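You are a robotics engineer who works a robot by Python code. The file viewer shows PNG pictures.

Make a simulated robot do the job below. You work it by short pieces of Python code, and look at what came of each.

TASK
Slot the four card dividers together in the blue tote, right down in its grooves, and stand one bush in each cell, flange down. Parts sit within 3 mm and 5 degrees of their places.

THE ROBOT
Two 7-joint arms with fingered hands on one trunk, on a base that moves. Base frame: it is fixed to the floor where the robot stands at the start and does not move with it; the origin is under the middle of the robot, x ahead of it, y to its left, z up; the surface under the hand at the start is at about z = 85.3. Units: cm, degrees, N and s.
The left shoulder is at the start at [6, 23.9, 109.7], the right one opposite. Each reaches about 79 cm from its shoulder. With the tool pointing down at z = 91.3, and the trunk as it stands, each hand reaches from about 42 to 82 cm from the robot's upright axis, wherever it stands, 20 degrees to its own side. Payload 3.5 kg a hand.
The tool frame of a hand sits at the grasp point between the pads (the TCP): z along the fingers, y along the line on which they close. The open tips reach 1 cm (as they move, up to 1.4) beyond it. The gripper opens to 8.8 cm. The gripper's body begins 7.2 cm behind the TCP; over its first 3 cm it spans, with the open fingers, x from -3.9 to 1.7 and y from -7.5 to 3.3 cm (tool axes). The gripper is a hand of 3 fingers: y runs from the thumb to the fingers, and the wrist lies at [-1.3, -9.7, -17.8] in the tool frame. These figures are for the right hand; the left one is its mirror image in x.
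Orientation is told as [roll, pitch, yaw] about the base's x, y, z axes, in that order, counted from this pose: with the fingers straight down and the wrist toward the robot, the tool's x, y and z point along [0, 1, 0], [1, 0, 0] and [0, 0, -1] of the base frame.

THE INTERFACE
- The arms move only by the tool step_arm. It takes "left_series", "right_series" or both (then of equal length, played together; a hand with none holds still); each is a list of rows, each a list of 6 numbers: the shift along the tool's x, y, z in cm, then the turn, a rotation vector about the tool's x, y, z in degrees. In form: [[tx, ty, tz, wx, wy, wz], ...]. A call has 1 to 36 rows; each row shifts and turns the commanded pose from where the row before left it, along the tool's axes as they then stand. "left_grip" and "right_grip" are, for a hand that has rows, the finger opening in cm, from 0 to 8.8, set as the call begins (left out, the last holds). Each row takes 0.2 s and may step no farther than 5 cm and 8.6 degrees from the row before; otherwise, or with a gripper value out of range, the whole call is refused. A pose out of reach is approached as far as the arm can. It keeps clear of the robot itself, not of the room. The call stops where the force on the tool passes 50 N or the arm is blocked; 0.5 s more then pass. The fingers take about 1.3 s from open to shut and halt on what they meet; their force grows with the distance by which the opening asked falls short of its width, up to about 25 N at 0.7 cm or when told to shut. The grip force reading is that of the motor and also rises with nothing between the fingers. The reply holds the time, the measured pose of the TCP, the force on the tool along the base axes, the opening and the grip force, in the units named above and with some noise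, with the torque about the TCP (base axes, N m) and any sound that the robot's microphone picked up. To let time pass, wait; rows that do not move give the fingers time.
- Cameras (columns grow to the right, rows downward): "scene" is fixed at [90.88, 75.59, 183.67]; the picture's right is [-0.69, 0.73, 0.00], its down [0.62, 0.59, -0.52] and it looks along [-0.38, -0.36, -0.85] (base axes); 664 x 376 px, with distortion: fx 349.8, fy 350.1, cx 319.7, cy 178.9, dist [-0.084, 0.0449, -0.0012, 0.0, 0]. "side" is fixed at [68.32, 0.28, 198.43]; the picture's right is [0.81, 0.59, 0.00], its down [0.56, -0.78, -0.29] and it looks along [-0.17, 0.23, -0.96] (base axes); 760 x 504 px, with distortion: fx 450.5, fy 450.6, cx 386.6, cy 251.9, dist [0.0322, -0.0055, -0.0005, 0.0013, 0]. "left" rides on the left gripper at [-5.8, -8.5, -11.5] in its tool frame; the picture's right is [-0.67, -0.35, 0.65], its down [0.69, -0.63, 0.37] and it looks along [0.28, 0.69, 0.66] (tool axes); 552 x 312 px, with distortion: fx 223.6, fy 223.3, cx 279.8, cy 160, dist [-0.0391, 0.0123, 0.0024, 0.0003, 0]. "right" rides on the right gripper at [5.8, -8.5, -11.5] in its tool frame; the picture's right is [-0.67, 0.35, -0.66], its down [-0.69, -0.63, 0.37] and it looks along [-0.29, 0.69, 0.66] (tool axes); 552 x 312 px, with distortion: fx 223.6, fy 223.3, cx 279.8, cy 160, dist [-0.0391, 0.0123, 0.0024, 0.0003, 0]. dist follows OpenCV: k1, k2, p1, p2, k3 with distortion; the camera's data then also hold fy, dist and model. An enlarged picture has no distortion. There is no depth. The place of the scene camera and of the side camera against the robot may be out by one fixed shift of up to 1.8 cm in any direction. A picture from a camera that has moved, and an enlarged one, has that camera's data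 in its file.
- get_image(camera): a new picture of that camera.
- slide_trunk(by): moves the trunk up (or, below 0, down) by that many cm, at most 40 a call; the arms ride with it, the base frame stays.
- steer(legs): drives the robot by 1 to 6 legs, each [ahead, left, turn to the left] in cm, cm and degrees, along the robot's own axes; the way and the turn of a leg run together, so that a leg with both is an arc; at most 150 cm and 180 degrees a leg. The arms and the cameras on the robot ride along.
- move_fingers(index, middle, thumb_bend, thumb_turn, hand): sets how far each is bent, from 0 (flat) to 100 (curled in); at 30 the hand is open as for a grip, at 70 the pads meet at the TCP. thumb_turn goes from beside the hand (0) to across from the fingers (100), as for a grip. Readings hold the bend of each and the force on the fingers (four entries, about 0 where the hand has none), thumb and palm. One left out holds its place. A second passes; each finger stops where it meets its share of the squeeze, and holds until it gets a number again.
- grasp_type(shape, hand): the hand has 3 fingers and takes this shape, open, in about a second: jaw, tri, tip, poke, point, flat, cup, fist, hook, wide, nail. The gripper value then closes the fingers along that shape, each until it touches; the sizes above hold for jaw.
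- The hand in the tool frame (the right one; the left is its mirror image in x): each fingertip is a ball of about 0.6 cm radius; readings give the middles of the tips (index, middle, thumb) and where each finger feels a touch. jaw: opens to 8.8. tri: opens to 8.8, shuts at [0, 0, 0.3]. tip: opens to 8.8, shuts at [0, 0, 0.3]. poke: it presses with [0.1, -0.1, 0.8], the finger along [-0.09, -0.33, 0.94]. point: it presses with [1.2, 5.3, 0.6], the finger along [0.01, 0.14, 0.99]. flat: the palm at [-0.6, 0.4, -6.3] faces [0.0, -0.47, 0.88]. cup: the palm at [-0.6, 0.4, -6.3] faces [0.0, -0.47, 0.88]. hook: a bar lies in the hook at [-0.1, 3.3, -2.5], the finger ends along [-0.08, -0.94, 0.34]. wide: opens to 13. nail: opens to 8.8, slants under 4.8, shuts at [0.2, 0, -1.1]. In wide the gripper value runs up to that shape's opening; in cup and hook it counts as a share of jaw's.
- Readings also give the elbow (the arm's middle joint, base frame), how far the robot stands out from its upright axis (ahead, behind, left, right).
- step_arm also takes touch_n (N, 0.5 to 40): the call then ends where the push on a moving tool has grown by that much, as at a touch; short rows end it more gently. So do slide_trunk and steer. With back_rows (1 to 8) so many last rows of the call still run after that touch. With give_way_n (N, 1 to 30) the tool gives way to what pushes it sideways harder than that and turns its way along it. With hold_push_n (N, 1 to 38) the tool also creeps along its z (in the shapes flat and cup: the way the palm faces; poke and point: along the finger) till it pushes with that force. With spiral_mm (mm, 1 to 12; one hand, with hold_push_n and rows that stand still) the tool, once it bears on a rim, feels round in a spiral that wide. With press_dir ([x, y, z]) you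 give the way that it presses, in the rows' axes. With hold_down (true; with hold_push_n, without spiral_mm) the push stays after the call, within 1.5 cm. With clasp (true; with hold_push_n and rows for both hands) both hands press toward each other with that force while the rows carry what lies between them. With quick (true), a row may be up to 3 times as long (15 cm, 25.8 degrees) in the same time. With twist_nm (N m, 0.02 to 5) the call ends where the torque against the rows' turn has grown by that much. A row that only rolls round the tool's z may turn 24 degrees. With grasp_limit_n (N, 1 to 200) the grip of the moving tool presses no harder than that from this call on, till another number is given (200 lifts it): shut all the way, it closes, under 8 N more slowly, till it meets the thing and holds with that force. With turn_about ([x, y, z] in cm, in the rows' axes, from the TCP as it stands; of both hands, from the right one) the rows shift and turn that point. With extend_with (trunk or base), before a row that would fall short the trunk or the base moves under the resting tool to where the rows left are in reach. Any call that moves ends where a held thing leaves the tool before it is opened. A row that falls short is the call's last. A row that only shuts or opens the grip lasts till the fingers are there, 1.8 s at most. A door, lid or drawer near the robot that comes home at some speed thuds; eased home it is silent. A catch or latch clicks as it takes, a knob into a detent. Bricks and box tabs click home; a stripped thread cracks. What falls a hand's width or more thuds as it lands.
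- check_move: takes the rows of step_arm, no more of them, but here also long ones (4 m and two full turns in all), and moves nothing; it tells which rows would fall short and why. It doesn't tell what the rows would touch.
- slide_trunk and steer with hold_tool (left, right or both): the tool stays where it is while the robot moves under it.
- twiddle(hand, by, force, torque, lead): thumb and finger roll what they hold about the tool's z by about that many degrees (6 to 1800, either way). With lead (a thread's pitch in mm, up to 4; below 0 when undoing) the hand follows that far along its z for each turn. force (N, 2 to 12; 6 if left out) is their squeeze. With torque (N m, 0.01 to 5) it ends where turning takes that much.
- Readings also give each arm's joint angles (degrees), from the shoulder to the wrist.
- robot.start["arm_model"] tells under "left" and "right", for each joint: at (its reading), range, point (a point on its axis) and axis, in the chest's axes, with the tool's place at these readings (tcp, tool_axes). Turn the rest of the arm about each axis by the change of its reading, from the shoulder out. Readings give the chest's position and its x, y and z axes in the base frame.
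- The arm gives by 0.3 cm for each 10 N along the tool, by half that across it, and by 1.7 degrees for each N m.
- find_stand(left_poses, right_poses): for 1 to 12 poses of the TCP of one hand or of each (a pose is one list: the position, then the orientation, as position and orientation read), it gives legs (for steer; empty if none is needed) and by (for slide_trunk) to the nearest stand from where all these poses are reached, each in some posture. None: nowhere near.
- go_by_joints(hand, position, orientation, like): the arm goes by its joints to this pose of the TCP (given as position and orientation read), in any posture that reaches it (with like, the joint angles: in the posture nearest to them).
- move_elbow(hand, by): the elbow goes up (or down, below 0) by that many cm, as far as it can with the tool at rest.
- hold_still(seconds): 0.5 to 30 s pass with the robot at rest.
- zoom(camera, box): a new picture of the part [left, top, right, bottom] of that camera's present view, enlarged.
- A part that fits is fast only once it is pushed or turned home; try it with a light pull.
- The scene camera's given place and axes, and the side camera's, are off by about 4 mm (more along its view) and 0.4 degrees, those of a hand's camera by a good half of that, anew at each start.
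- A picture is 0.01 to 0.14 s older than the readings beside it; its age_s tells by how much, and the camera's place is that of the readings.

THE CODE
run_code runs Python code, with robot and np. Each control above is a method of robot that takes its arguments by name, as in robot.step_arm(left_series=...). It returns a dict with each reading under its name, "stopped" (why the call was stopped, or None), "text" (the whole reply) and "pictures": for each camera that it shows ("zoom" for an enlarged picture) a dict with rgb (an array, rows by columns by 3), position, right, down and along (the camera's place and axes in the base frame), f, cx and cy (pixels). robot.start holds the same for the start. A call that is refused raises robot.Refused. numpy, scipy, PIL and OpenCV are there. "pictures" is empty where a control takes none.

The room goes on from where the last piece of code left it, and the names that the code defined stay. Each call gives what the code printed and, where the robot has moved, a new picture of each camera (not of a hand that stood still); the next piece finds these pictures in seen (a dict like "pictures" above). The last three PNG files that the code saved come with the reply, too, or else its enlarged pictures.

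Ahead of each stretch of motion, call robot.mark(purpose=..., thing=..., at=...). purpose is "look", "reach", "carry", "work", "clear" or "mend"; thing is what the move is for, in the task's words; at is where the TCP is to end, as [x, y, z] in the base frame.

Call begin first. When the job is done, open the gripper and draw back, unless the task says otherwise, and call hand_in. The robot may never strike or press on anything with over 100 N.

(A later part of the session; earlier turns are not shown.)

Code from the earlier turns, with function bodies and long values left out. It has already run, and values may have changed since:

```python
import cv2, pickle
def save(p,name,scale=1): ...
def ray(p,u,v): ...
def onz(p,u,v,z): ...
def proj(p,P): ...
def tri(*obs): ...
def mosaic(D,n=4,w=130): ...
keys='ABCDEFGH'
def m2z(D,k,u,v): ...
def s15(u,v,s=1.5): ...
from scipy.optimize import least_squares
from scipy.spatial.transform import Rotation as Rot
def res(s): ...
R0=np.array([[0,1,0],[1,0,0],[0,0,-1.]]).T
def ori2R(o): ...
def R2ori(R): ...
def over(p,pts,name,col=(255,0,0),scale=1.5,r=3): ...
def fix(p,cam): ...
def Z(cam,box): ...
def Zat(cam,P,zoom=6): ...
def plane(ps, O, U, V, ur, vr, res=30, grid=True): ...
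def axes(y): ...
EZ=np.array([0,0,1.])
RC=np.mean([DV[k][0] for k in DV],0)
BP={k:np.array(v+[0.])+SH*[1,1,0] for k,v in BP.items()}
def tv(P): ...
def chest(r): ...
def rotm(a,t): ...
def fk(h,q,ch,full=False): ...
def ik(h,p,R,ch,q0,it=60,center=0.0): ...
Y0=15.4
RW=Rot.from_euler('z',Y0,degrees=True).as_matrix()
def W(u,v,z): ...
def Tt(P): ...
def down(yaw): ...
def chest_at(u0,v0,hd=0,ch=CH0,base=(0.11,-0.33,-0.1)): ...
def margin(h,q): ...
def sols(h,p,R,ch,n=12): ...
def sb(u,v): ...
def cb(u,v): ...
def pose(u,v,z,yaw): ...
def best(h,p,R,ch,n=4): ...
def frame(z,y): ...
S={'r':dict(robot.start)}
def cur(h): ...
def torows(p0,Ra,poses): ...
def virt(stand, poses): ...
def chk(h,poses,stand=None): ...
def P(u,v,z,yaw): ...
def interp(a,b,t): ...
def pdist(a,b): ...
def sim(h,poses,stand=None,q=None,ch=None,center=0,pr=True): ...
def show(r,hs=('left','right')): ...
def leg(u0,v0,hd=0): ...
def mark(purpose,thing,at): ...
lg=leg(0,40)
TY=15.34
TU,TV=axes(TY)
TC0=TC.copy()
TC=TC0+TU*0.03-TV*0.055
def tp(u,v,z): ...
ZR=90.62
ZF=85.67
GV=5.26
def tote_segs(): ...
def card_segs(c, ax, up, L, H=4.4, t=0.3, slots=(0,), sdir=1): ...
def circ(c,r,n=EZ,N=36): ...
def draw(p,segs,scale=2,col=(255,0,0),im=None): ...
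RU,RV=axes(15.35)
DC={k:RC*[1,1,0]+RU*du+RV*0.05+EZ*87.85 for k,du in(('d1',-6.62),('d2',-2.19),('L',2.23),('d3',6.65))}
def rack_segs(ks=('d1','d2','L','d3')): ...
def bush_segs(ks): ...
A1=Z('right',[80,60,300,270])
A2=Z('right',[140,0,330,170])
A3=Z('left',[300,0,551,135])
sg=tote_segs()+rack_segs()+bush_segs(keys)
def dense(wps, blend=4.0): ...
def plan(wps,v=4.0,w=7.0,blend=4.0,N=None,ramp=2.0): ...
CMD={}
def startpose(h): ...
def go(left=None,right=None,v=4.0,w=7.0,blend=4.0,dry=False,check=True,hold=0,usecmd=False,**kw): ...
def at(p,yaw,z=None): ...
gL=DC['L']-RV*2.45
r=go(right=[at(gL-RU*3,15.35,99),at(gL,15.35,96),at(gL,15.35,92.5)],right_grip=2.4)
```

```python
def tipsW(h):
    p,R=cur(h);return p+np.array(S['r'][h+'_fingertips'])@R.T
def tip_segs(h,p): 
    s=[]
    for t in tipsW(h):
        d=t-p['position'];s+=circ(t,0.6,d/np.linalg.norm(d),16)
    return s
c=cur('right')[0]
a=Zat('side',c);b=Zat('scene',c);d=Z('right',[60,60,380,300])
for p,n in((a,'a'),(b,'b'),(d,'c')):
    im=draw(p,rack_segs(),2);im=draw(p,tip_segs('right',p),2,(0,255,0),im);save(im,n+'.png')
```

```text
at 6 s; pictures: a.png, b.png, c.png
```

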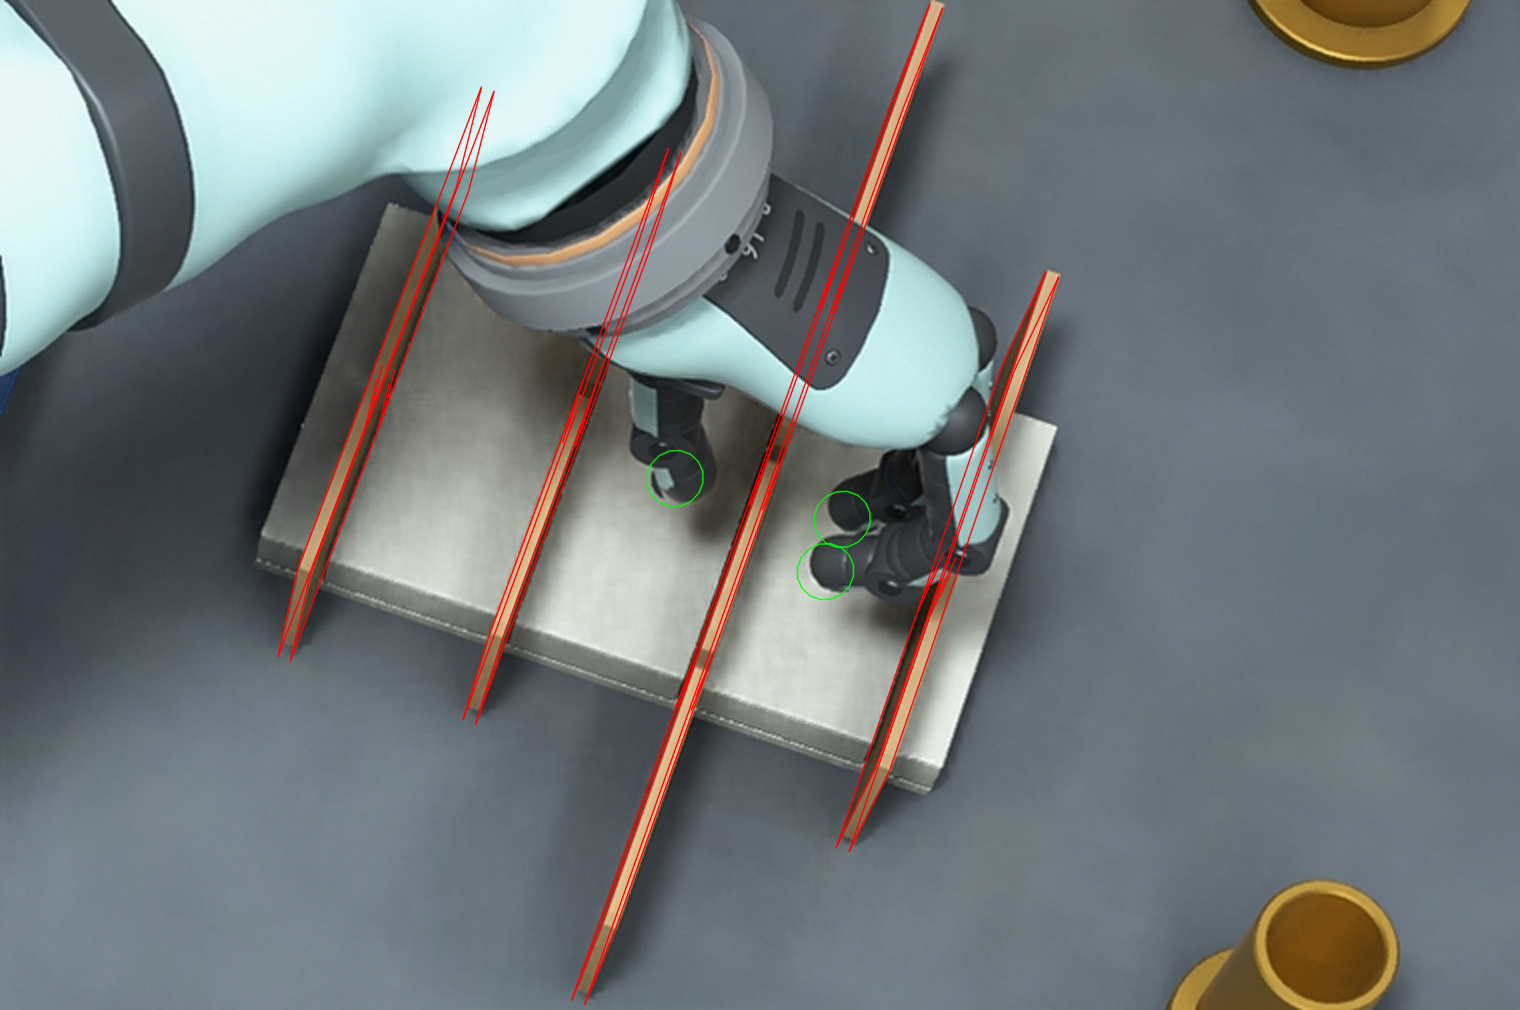

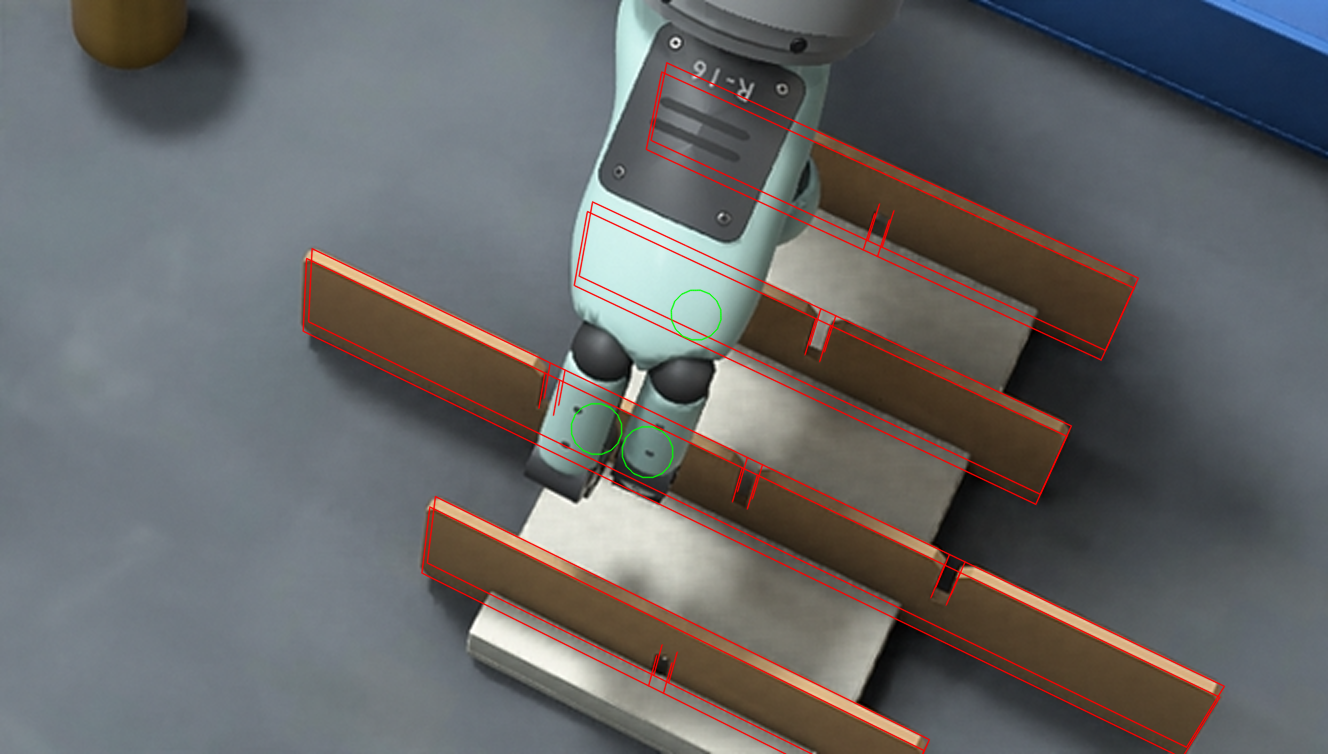

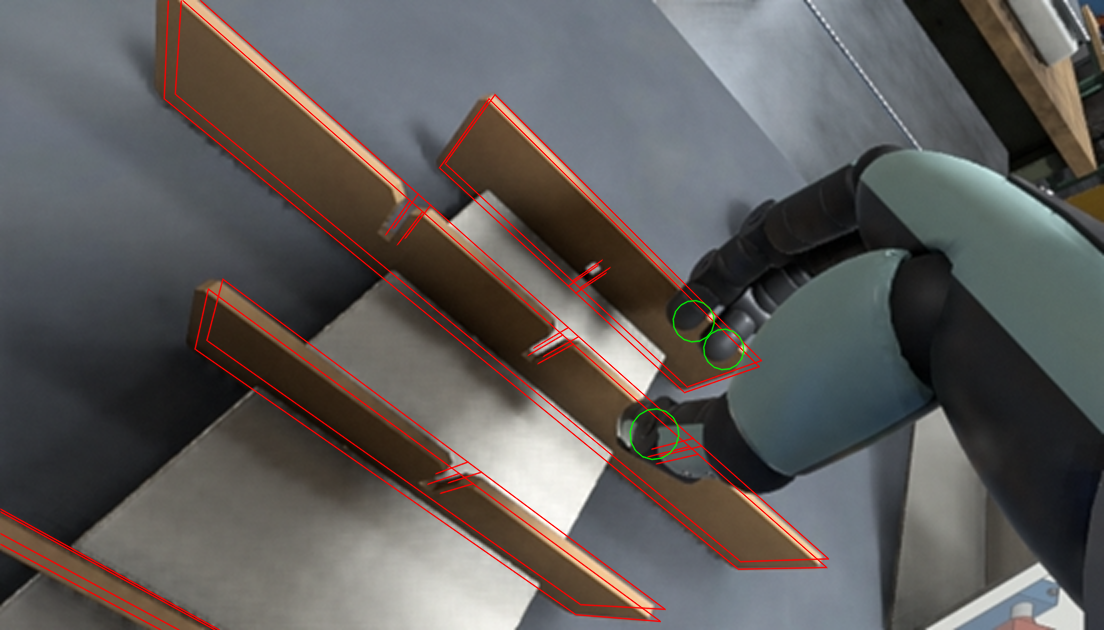

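```python
def grip(h,w,n=1,**kw):
    r=robot.step_arm(**{h+'_series':[[0.]*6]*n,h+'_grip':w},**kw);show(r,[h]);print('   tips',r[h+'_fingertips'],'ff',r[h+'_finger forces']);return r
r=go(right=[at(gL-RU*0.12,15.35,89.4)],v=1.5,right_grip=1.8)
r=grip('right',0)
c=cur('right')[0]
a=Zat('side',c);b=Zat('scene',c);d=Z('right',[60,60,380,300])
for p,n in((a,'a'),(d,'c')):
    im=draw(p,rack_segs(),2);im=draw(p,tip_segs('right',p),2,(0,255,0),im);save(im,n+'.png')
```

```text
t 8.2 stopped None
  right uvz [68.29 41.17 89.59] ori [ 0.  -0.1  0.1] F [-0.7  0.8 -0.2] w 1.7 0.0 q [104, 25, -89, 60, -132, 71, -132] elb [ 40.  19. 112.]
  >> right joints allow a turn about the tool's z of: [40.0, -30.0]
t 9.3 stopped None
  right uvz [68.3  41.19 89.56] ori [ 0.  -0.1  0.1] F [1.3 0.4 0.5] w 0.0 24.9 q [104, 25, -89, 59, -132, 71, -133] elb [ 40.  19. 112.]
  >> right joints allow a turn about the tool's z of: [40.0, -30.0]
   tips [[0.46, 0.37, 0.46], [-0.87, 0.35, 0.36], [0.05, -0.67, 0.2]] ff [8.1, 4.3, 0.1, 0.1, 11.9, 0.0]
at 9 s; pictures: scene, right, side, a.png, c.png
```

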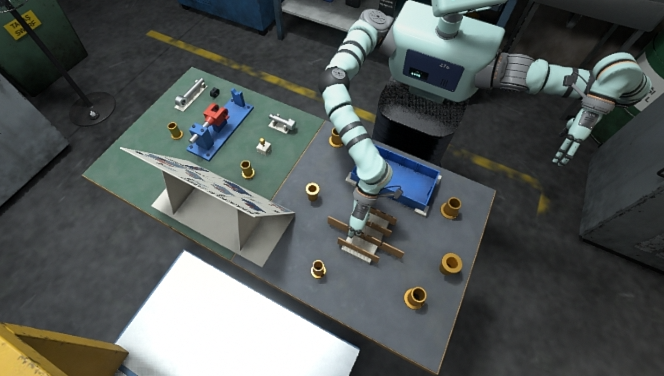

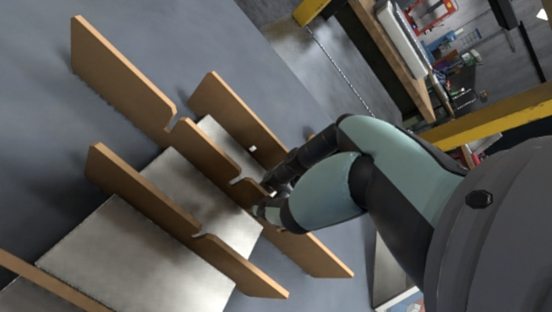

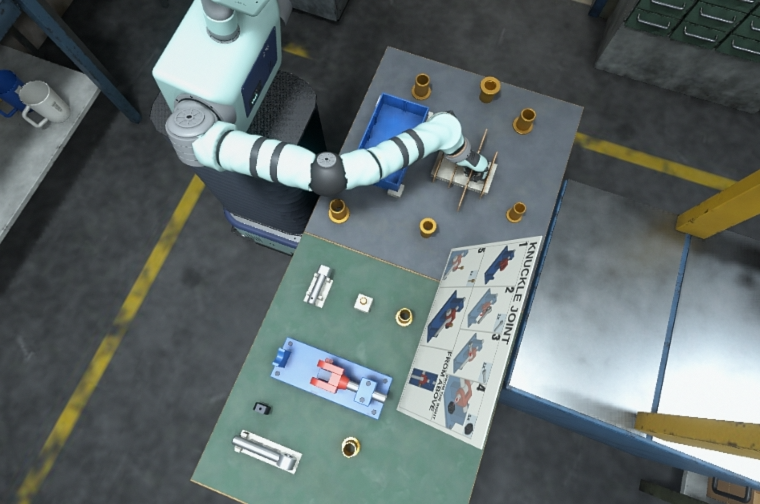

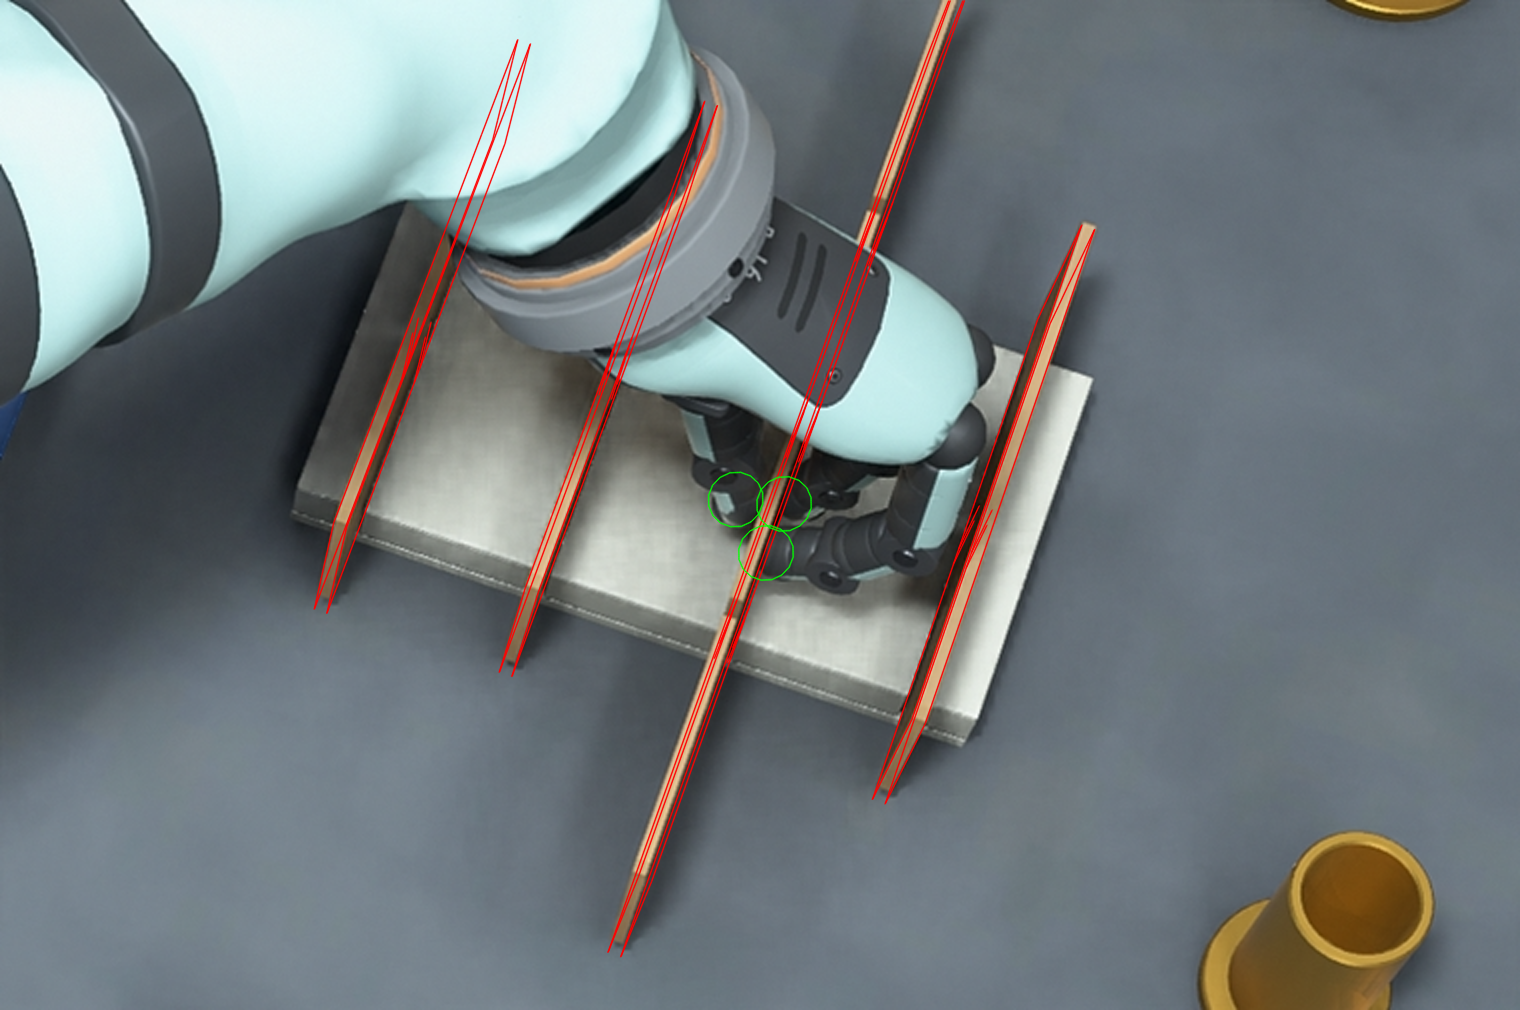

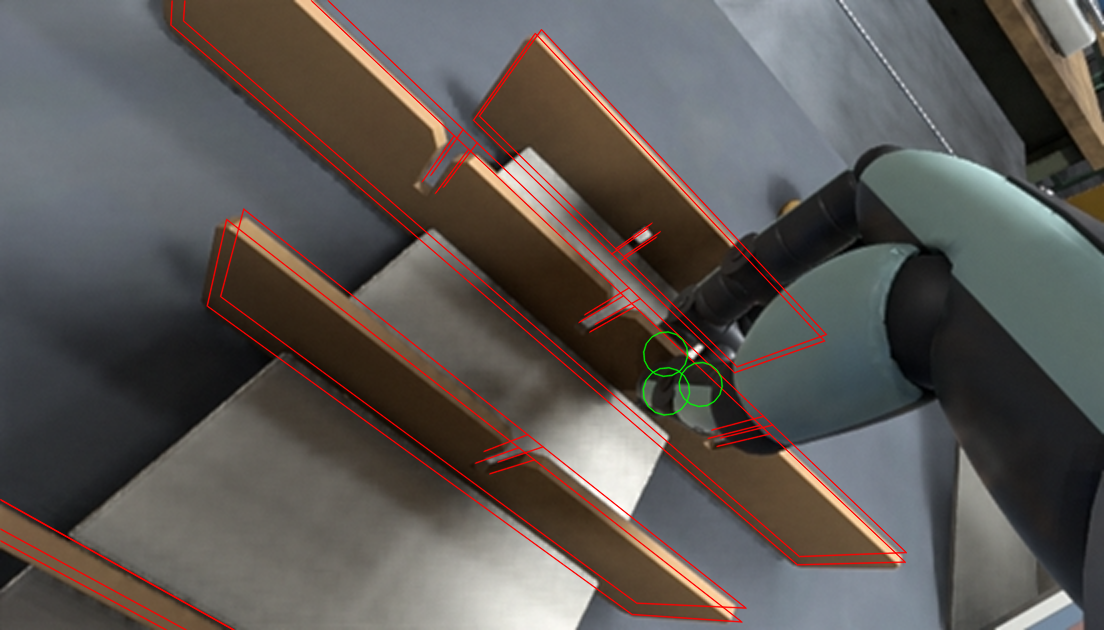

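```python
p,R=cur('right');off=p-(DC['L']-RU*0.07);print('off',Tt(off))
tg=TC+off*[1,1,0]
mark('carry','long card divider',at(tg,TY,89.6)[0])
r=go(right=[at(p,15.35,97.5),at(tg,TY,97.5),at(tg,TY,95.3)],blend=[2.5,2.0],v=3.5)
print(r['right_fingertips'],r['right_finger forces'])
def held(h,c,ax,up,pose):
    p,R=pose;return R.T@(c-p),R.T@ax,R.T@up
HL=held('right',DC['L']-RU*0.07,RV,EZ,(p,R))
def now(h,H):
    p,R=cur(h);return p+R@H[0],R@H[1],R@H[2]
def views(sgs,pts,hand=None,box=[0,0,400,300],sc=2):
    out=[]
    for cam in('side','scene'):
        out.append([Zat(cam,q) for q in pts])
    return out
c,ax,up=now('right',HL);print(Tt(c))
V=views(None,[c+ax*9-EZ,c-ax*9-EZ])
def sheet(ps,groups,name,sc=1.3,cols=2):
    T=[]
    for p in ps:
        im=None
        for sg,col in groups: im=draw(p,sg,sc,col,im)
        T.append(im)
    h=max(t.shape[0] for t in T);w=max(t.shape[1] for t in T)
    T=[np.pad(t,((0,h-t.shape[0]),(0,w-t.shape[1]),(0,0))) for t in T]
    while len(T)%cols: T.append(T[0]*0)
    save(np.vstack([np.hstack(T[i:i+cols]) for i in range(0,len(T),cols)]),name)
G=[(tote_segs(),(255,255,0)),(card_segs(c,ax,up,24,slots=(-GV,0,GV)),(255,0,0))]
sheet(V[0],G,'a.png');sheet(V[1],G,'b.png',1.5)
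d=Z('right',[0,0,400,300]);sheet([d],G,'c.png',2.5,1)
```

```text
off [-0.1669232  -2.43285494  1.71      ]
t 12.2 stopped None
  right uvz [44.77 41.49 95.32] ori [ 0.1  0.1 -0.2] F [-0.4 -0.7 -0.9] w 0.0 25.2 q [118, 41, -89, 121, -143, 99, -100] elb [ 38.  13. 121.]
  >> right joints allow a turn about the tool's z of: [310.0, -60.0]
[[0.52, 0.29, 0.2], [-0.87, 0.35, 0.36], [0.05, -0.55, 0.21]] [15.6, 8.0, 0.1, 0.0, 23.7, 0.1]
[44.93944028 43.92688662 93.61366114]
at 12 s; pictures: scene, right, side, a.png, b.png, c.png
```

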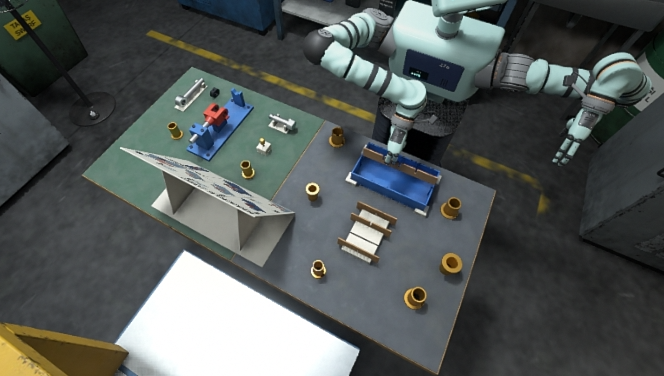

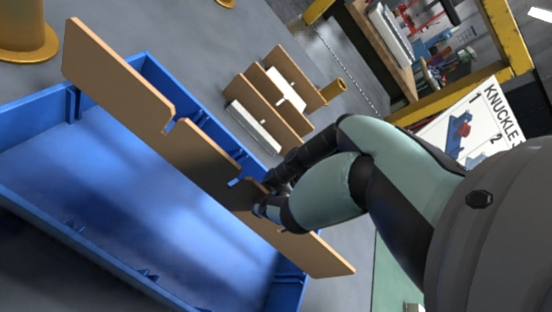

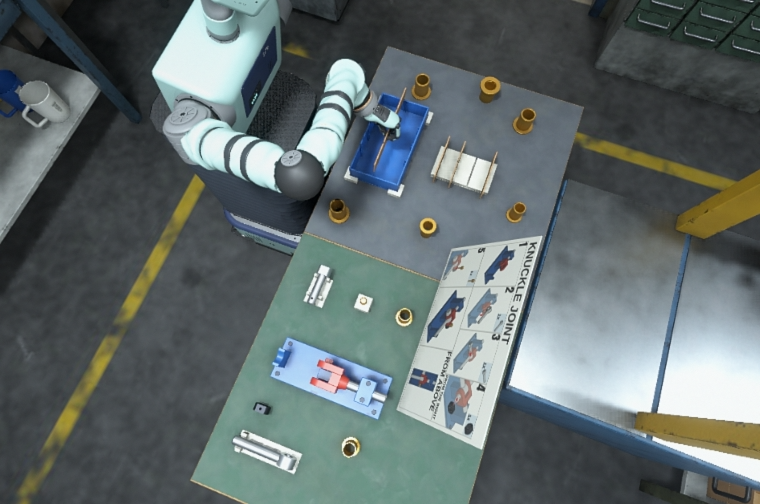

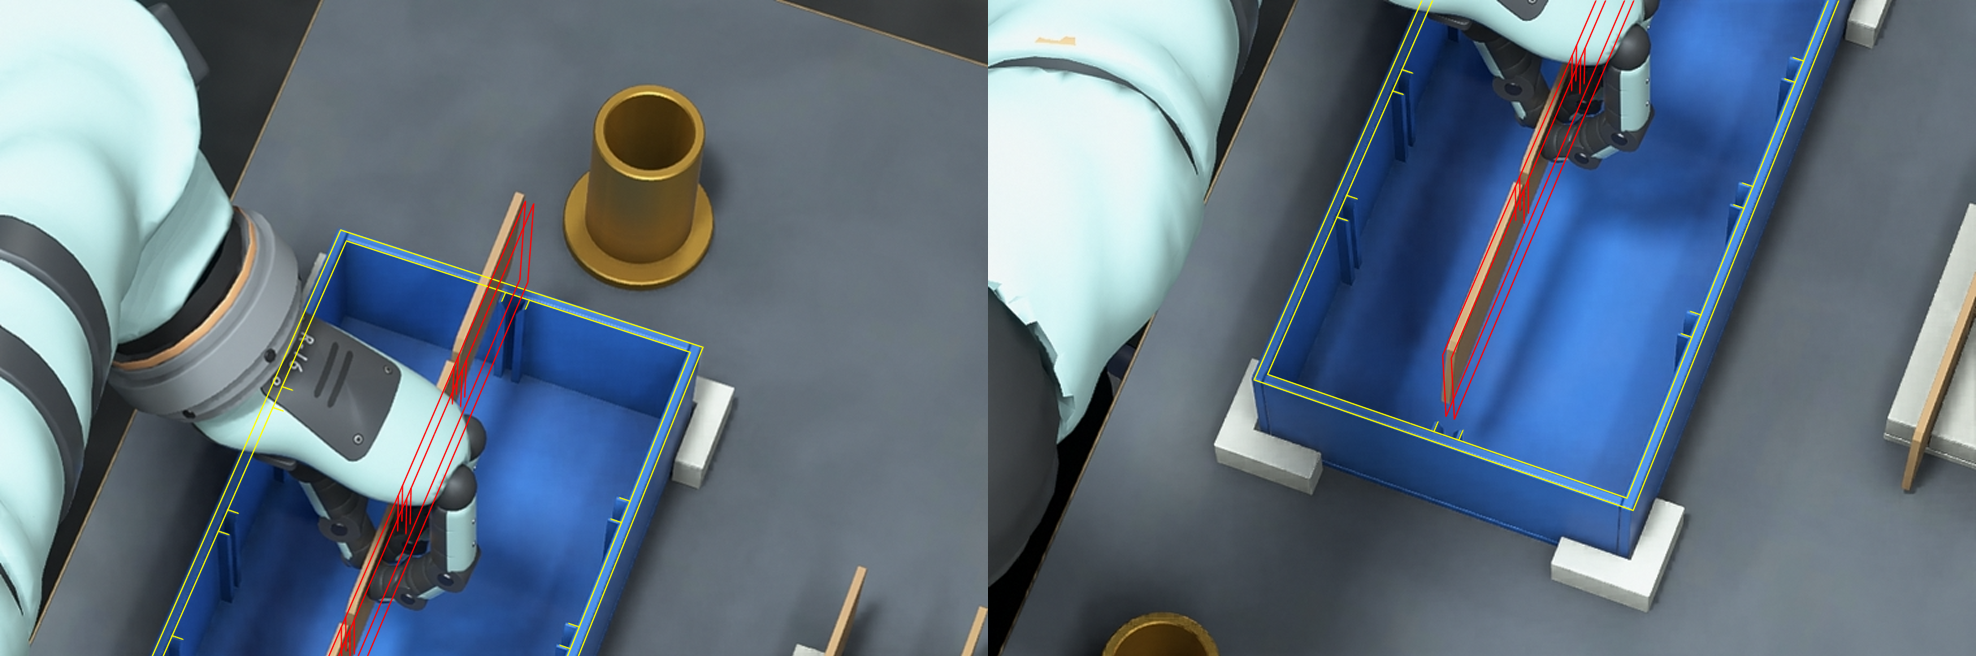

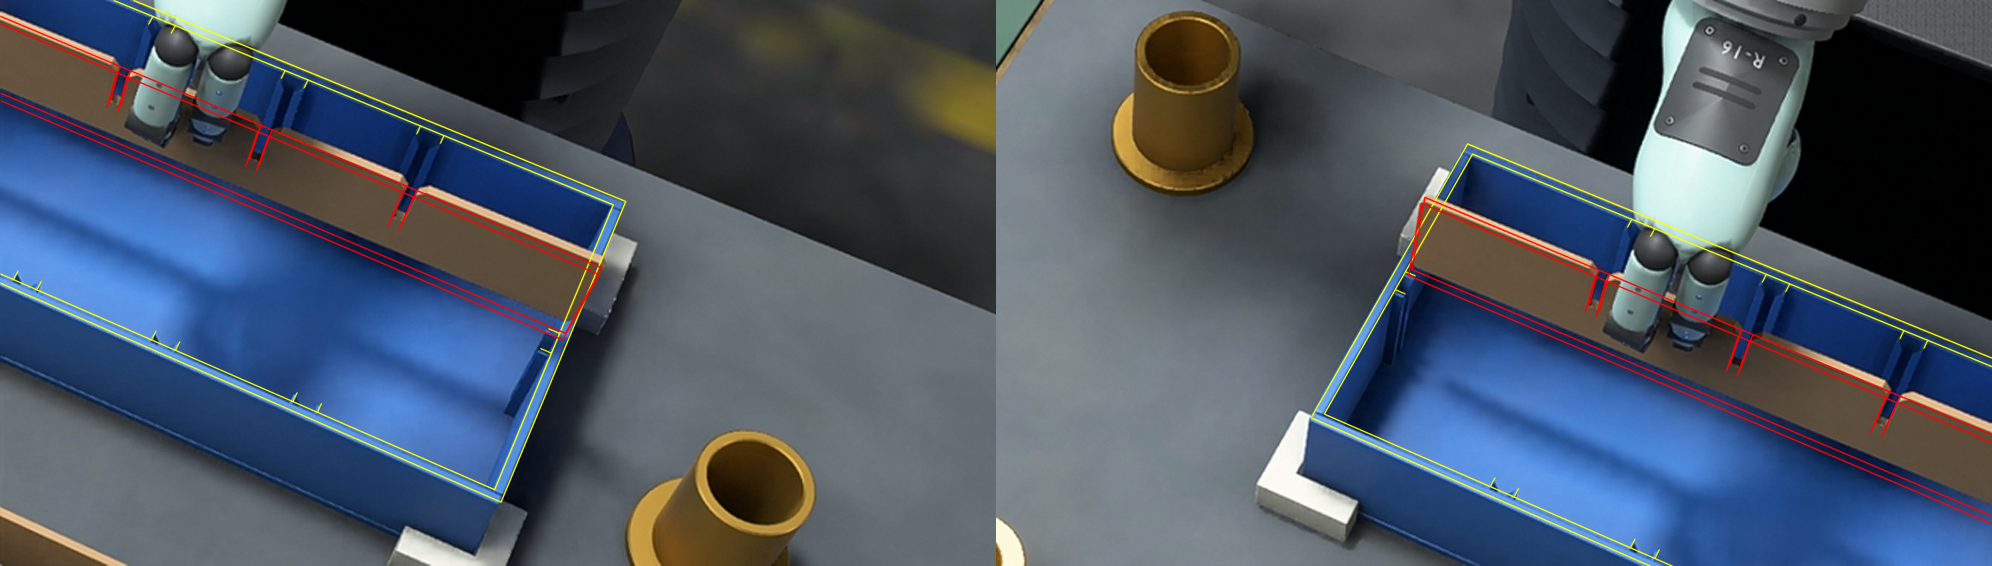

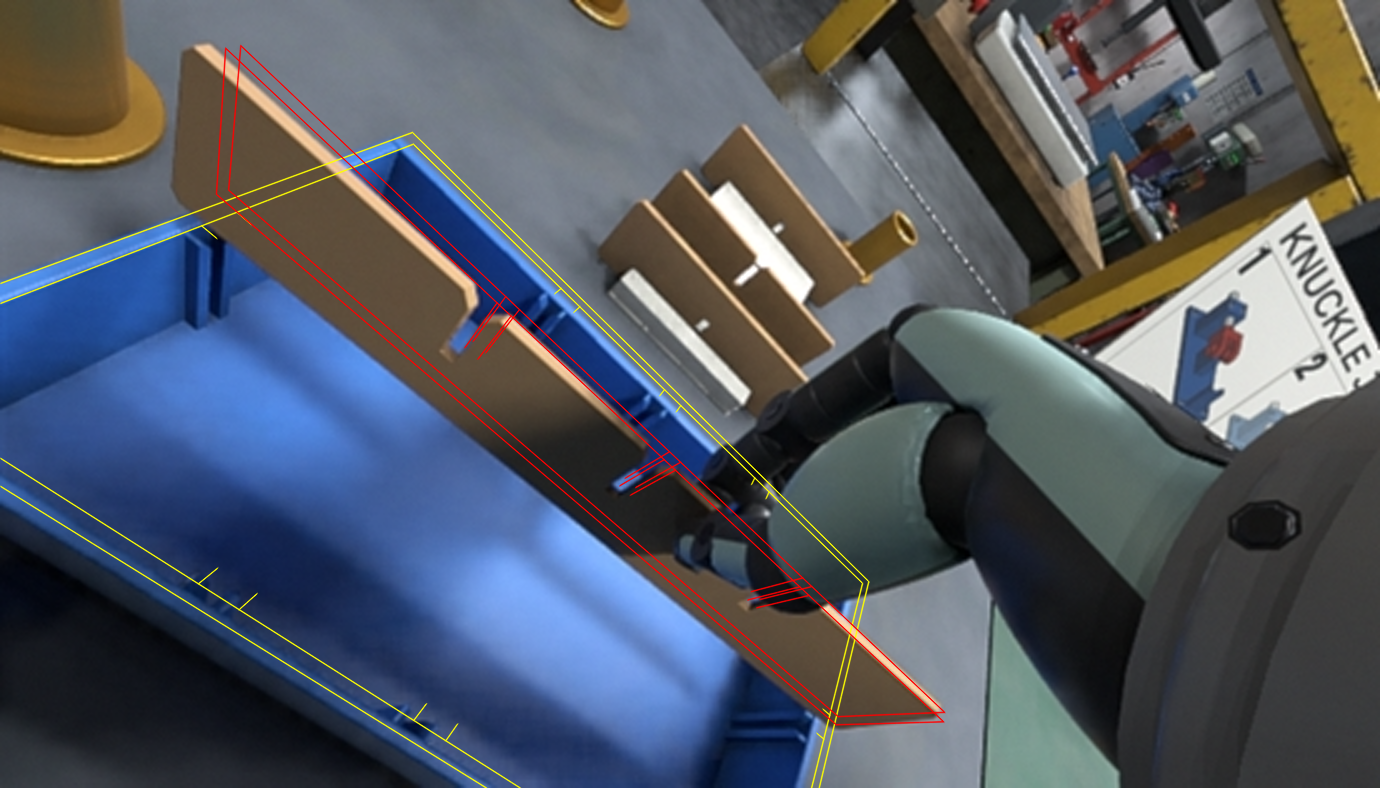

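```python
from scipy.ndimage import map_coordinates, gaussian_filter1d
from scipy.spatial import ConvexHull
def reg(p):
    # local registration of the fixed cameras on the tote
    p=dict(p)
    if abs(p['position'][2]-198.4)<1: p['position']=p['position']+TU*0.09-TV*0.015
    elif abs(p['position'][2]-183.6)<1: p['position']=p['position']-TU*0.09+TV*0.015
    return p
def card_verts(L,H=4.4,t=0.3,ch=0.25):
    o=[(L/2,H/2-ch),(L/2-ch,H/2)];o=[(sa*a,sb*b) for a,b in o for sa in(-1,1) for sb in(-1,1)]
    return np.array([(a,k,b) for a,b in o for k in(-t/2,t/2)])
def sil_points(p,Vw,step=0.35):
    q=proj(p,Vw);hv=ConvexHull(q).vertices;cen=q.mean(0);out=[]
    for i,j in zip(hv,np.roll(hv,-1)):
        l=np.linalg.norm(Vw[i]-Vw[j]);d=q[j]-q[i]
        if l<0.6 or np.linalg.norm(d)<6: continue
        n=np.array([d[1],-d[0]]);n/=np.linalg.norm(n)
        if n@(q[i]-cen)<0:n=-n
        m=int(np.clip(l/step,6,40))
        for t in np.linspace(0.12 if l<5 else 0.02,0.88 if l<5 else 0.98,m): out.append((i,j,t,n))
    return out
def find_edge(p,x,n,rad,kind='brown'):
    im=p['rgb'];h,w=im.shape[:2];s=np.arange(-rad-4,rad+4.01,0.5);X=x[None]+s[:,None]*n
    if X.min()<1 or X[:,0].max()>w-2 or X[:,1].max()>h-2: return None
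    if 'f32' not in p: p['f32']=[cv2.GaussianBlur(im[...,k].astype(np.float32),(0,0),0.7) for k in range(3)]
    C=np.stack([map_coordinates(p['f32'][k],[X[:,1],X[:,0]],order=1) for k in range(3)],1)
    br=(C[:,0]-C[:,2])/(C[:,0]+C[:,2]+20)
    if kind=='blue': br=-br-0.22
    m=br>0.07;idx=[i for i in range(6,len(s)-6) if m[i-3:i+1].all() and not m[i+1:i+6].any()]
    if not idx: return None
    i=min(idx,key=lambda i:abs(s[i]))
    if C[min(i+7,len(s)-1)].max()<42 and kind=='brown': return None
    g=np.linalg.norm(np.gradient(C,axis=0),axis=1);lo=max(i-4,1);k=lo+np.argmax(g[lo:i+5])
    a,b,c=g[k-1],g[k],g[k+1];d=0.5*(a-c)/(a-2*b+c) if a-2*b+c<0 else 0
    return x+n*(s[k]+0.5*np.clip(d,-1,1))
def fit_pose(ps,Vl,c,R,rads=(14,8,4,3),kind='brown',prior=(0.3,0.05),free=range(6),fs=0.7,stepl=0.35):
    c=np.array(c,float);R=R.copy();c0,Ra=c.copy(),R.copy();free=list(free)
    for rad in rads:
        Vw=c+Vl@R.T;M=[]
        for p in ps:
            L_=[]
            for i,j,t,n in sil_points(p,Vw,stepl):
                xl=Vl[i]*(1-t)+Vl[j]*t;e=find_edge(p,proj(p,c+R@xl)[0],n,rad,kind)
                if e is not None:L_.append((xl,n,e))
            if L_: M.append((p,np.array([a[0] for a in L_]),np.array([a[1] for a in L_]),np.array([a[2] for a in L_])))
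        def un(y):
            x=np.zeros(6);x[free]=y;return c+x[:3],Rot.from_rotvec(np.radians(x[3:])).as_matrix()@R
        def f(y):
            cc,RR=un(y)
            return np.concatenate([((proj(p,cc+X@RR.T)-E)*N).sum(1) for p,X,N,E in M]+[(cc-c0)*prior[0],np.degrees(Rot.from_matrix(RR@Ra.T).as_rotvec())*prior[1]])
        so=least_squares(f,np.zeros(len(free)),loss='cauchy' if rad<10 else 'soft_l1',f_scale=fs if rad<10 else 2);c,R=un(so.x)
    print('  fit pts',[len(m[1]) for m in M],'median px',np.median(np.abs(so.fun)).round(2))
    return c,R
RT=Rot.from_euler('z',TY,degrees=True).as_matrix()
def tl(P): return RT.T@(P-TC)
def cardR(ax,up): return np.stack([ax,np.cross(up,ax),up],1)
def report(c,R,L):
    for nm,a,b in(('bottom+',1,-1),('bottom-',-1,-1),('top+',1,1),('top-',-1,1)): print('  ',nm,tl(c+R@[a*L/2,0,b*2.2]).round(2))
ps=[reg(p) for p in V[0]+V[1]]
cf,Rf=fit_pose(ps,card_verts(24.0),c,cardR(ax,up));report(cf,Rf,24)
G=[(tote_segs(),(255,255,0)),(card_segs(cf,Rf[:,0],Rf[:,2],24,slots=(-GV,0,GV)),(255,0,0))]
sheet(ps[:2],G,'a.png');sheet(ps[2:],G,'b.png',1.5)
```

```text
fit pts [47, 45, 77, 72] median px 0.12
   bottom+ [-0.42 12.25 91.83]
   bottom- [-6.000e-02 -1.175e+01  9.206e+01]
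   top+ [-8.000e-02  1.229e+01  9.622e+01]
   top- [  0.29 -11.7   96.45]
at 12 s; pictures: a.png, b.png
```

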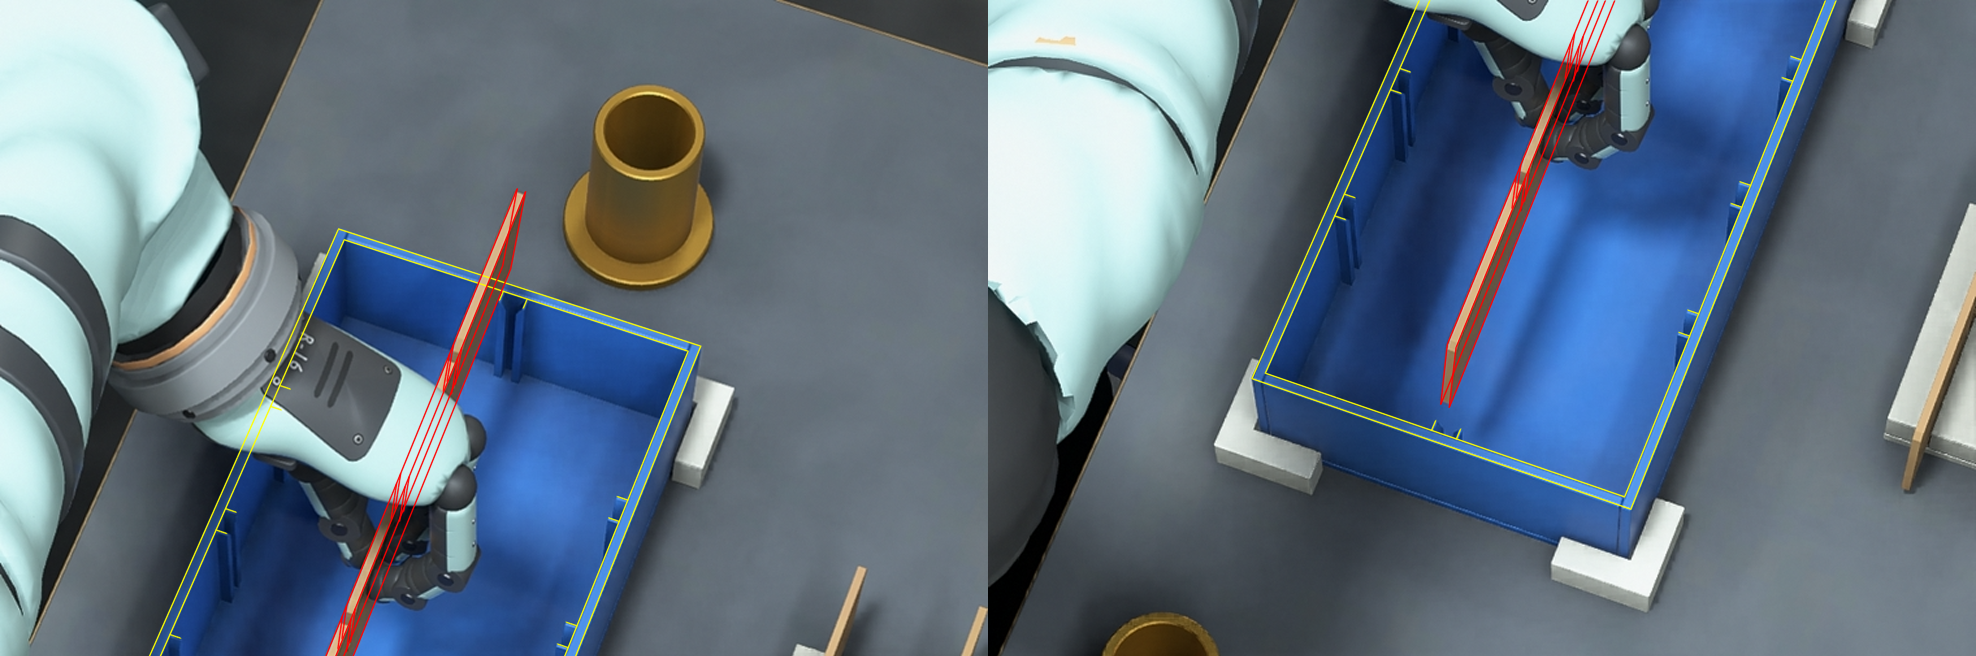

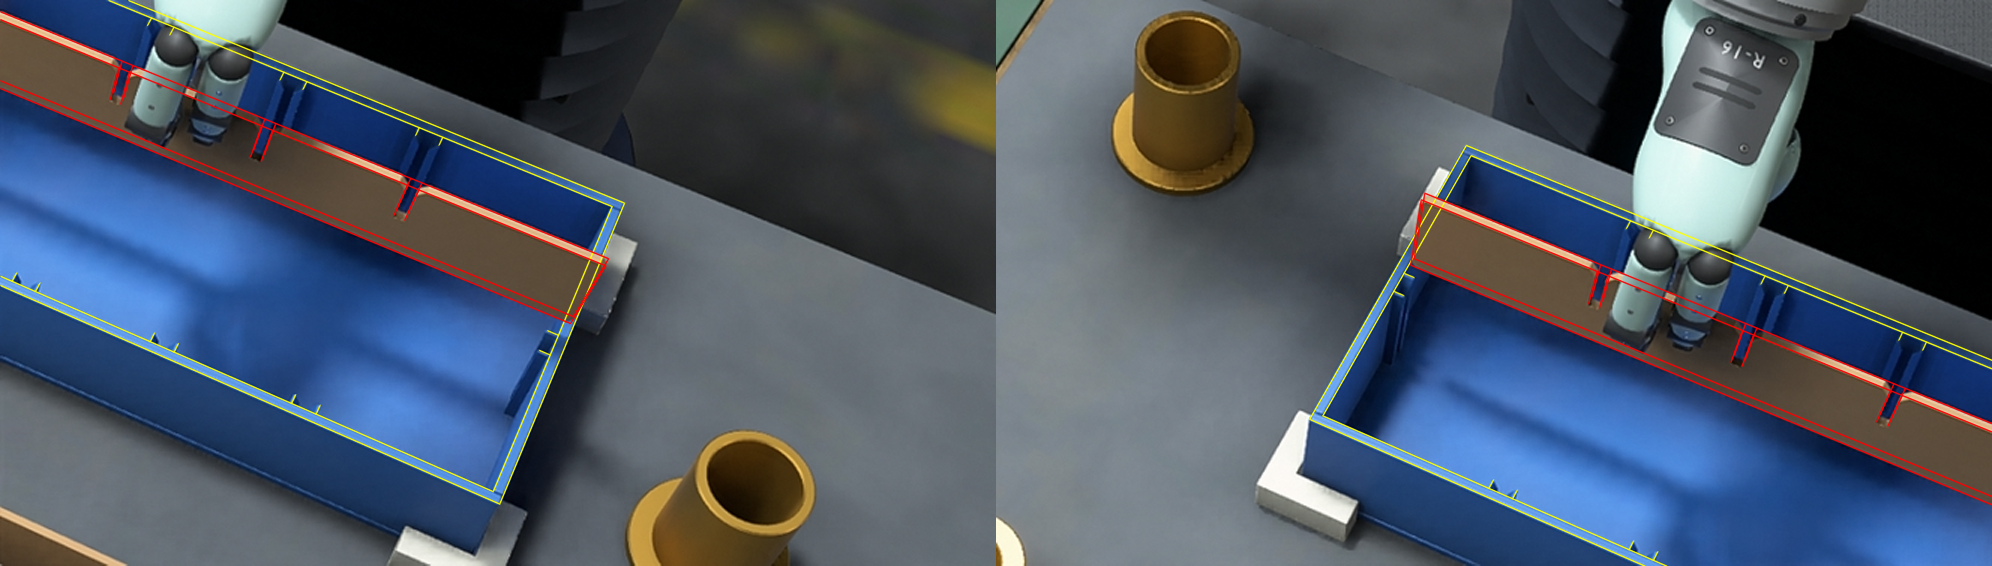

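```python
def inhand(h,c,R):
    p,Rh=cur(h);return Rh.T@(c-p),Rh.T@R
def obj(h,H):
    p,Rh=cur(h);return p+Rh@H[0],Rh@H[1]
def toolfor(H,c,R):
    Rh=R@H[1].T;return np.array(c)-Rh@H[0],Rh
np.set_printoptions(suppress=True,linewidth=160)
HL=inhand('right',cf,Rf)
RLg=cardR(TV,EZ)
mark('carry','long card divider',toolfor(HL,tp(0,0,ZF+2.2),RLg)[0])
r=go(right=[toolfor(HL,tp(0,0,ZR+0.35+2.2),RLg)],v=1.0,w=2.0)
def look_card(h,H,L,pts=None,name='a.png'):
    c,R=obj(h,H)
    pts=pts or ([c+R[:,0]*9-EZ,c-R[:,0]*9-EZ] if L>20 else [c-EZ])
    ps=[reg(Zat(cam,q)) for cam in('side','scene') for q in pts]
    cf,Rf=fit_pose(ps,card_verts(L),c,R);report(cf,Rf,L)
    sl=(-GV,0,GV) if L>20 else (0,)
    G=[(tote_segs(),(255,255,0)),(card_segs(cf,Rf[:,0],Rf[:,2],L,slots=sl,sdir=1 if L>20 else -1),(255,0,0))]
    sheet(ps,G,name,1.2);return cf,Rf
report(*obj('right',HL),24)
cf,Rf=look_card('right',HL,24.0)
```

```text
t 13.5 stopped None
  right uvz [44.64 41.28 94.26] ori [ 1.  -4.2 -1.1] F [-0.6 -1.4 -0.4] w 0.0 24.9 q [118, 40, -92, 124, -150, 100, -95] elb [ 37.  13. 121.]
  >> right joints allow a turn about the tool's z of: [300.0, -70.0]
   bottom+ [-0.07 12.08 90.98]
   bottom- [ -0.07 -11.92  90.87]
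   top+ [-0.06 12.06 95.38]
   top- [ -0.06 -11.94  95.27]
  fit pts [45, 44, 75, 74] median px 0.1
   bottom+ [-0.13 12.01 90.99]
   bottom- [  0.01 -11.99  90.91]
   top+ [-0.08 11.99 95.39]
   top- [  0.06 -12.01  95.31]
at 13 s; pictures: scene, right, side, a.png
```

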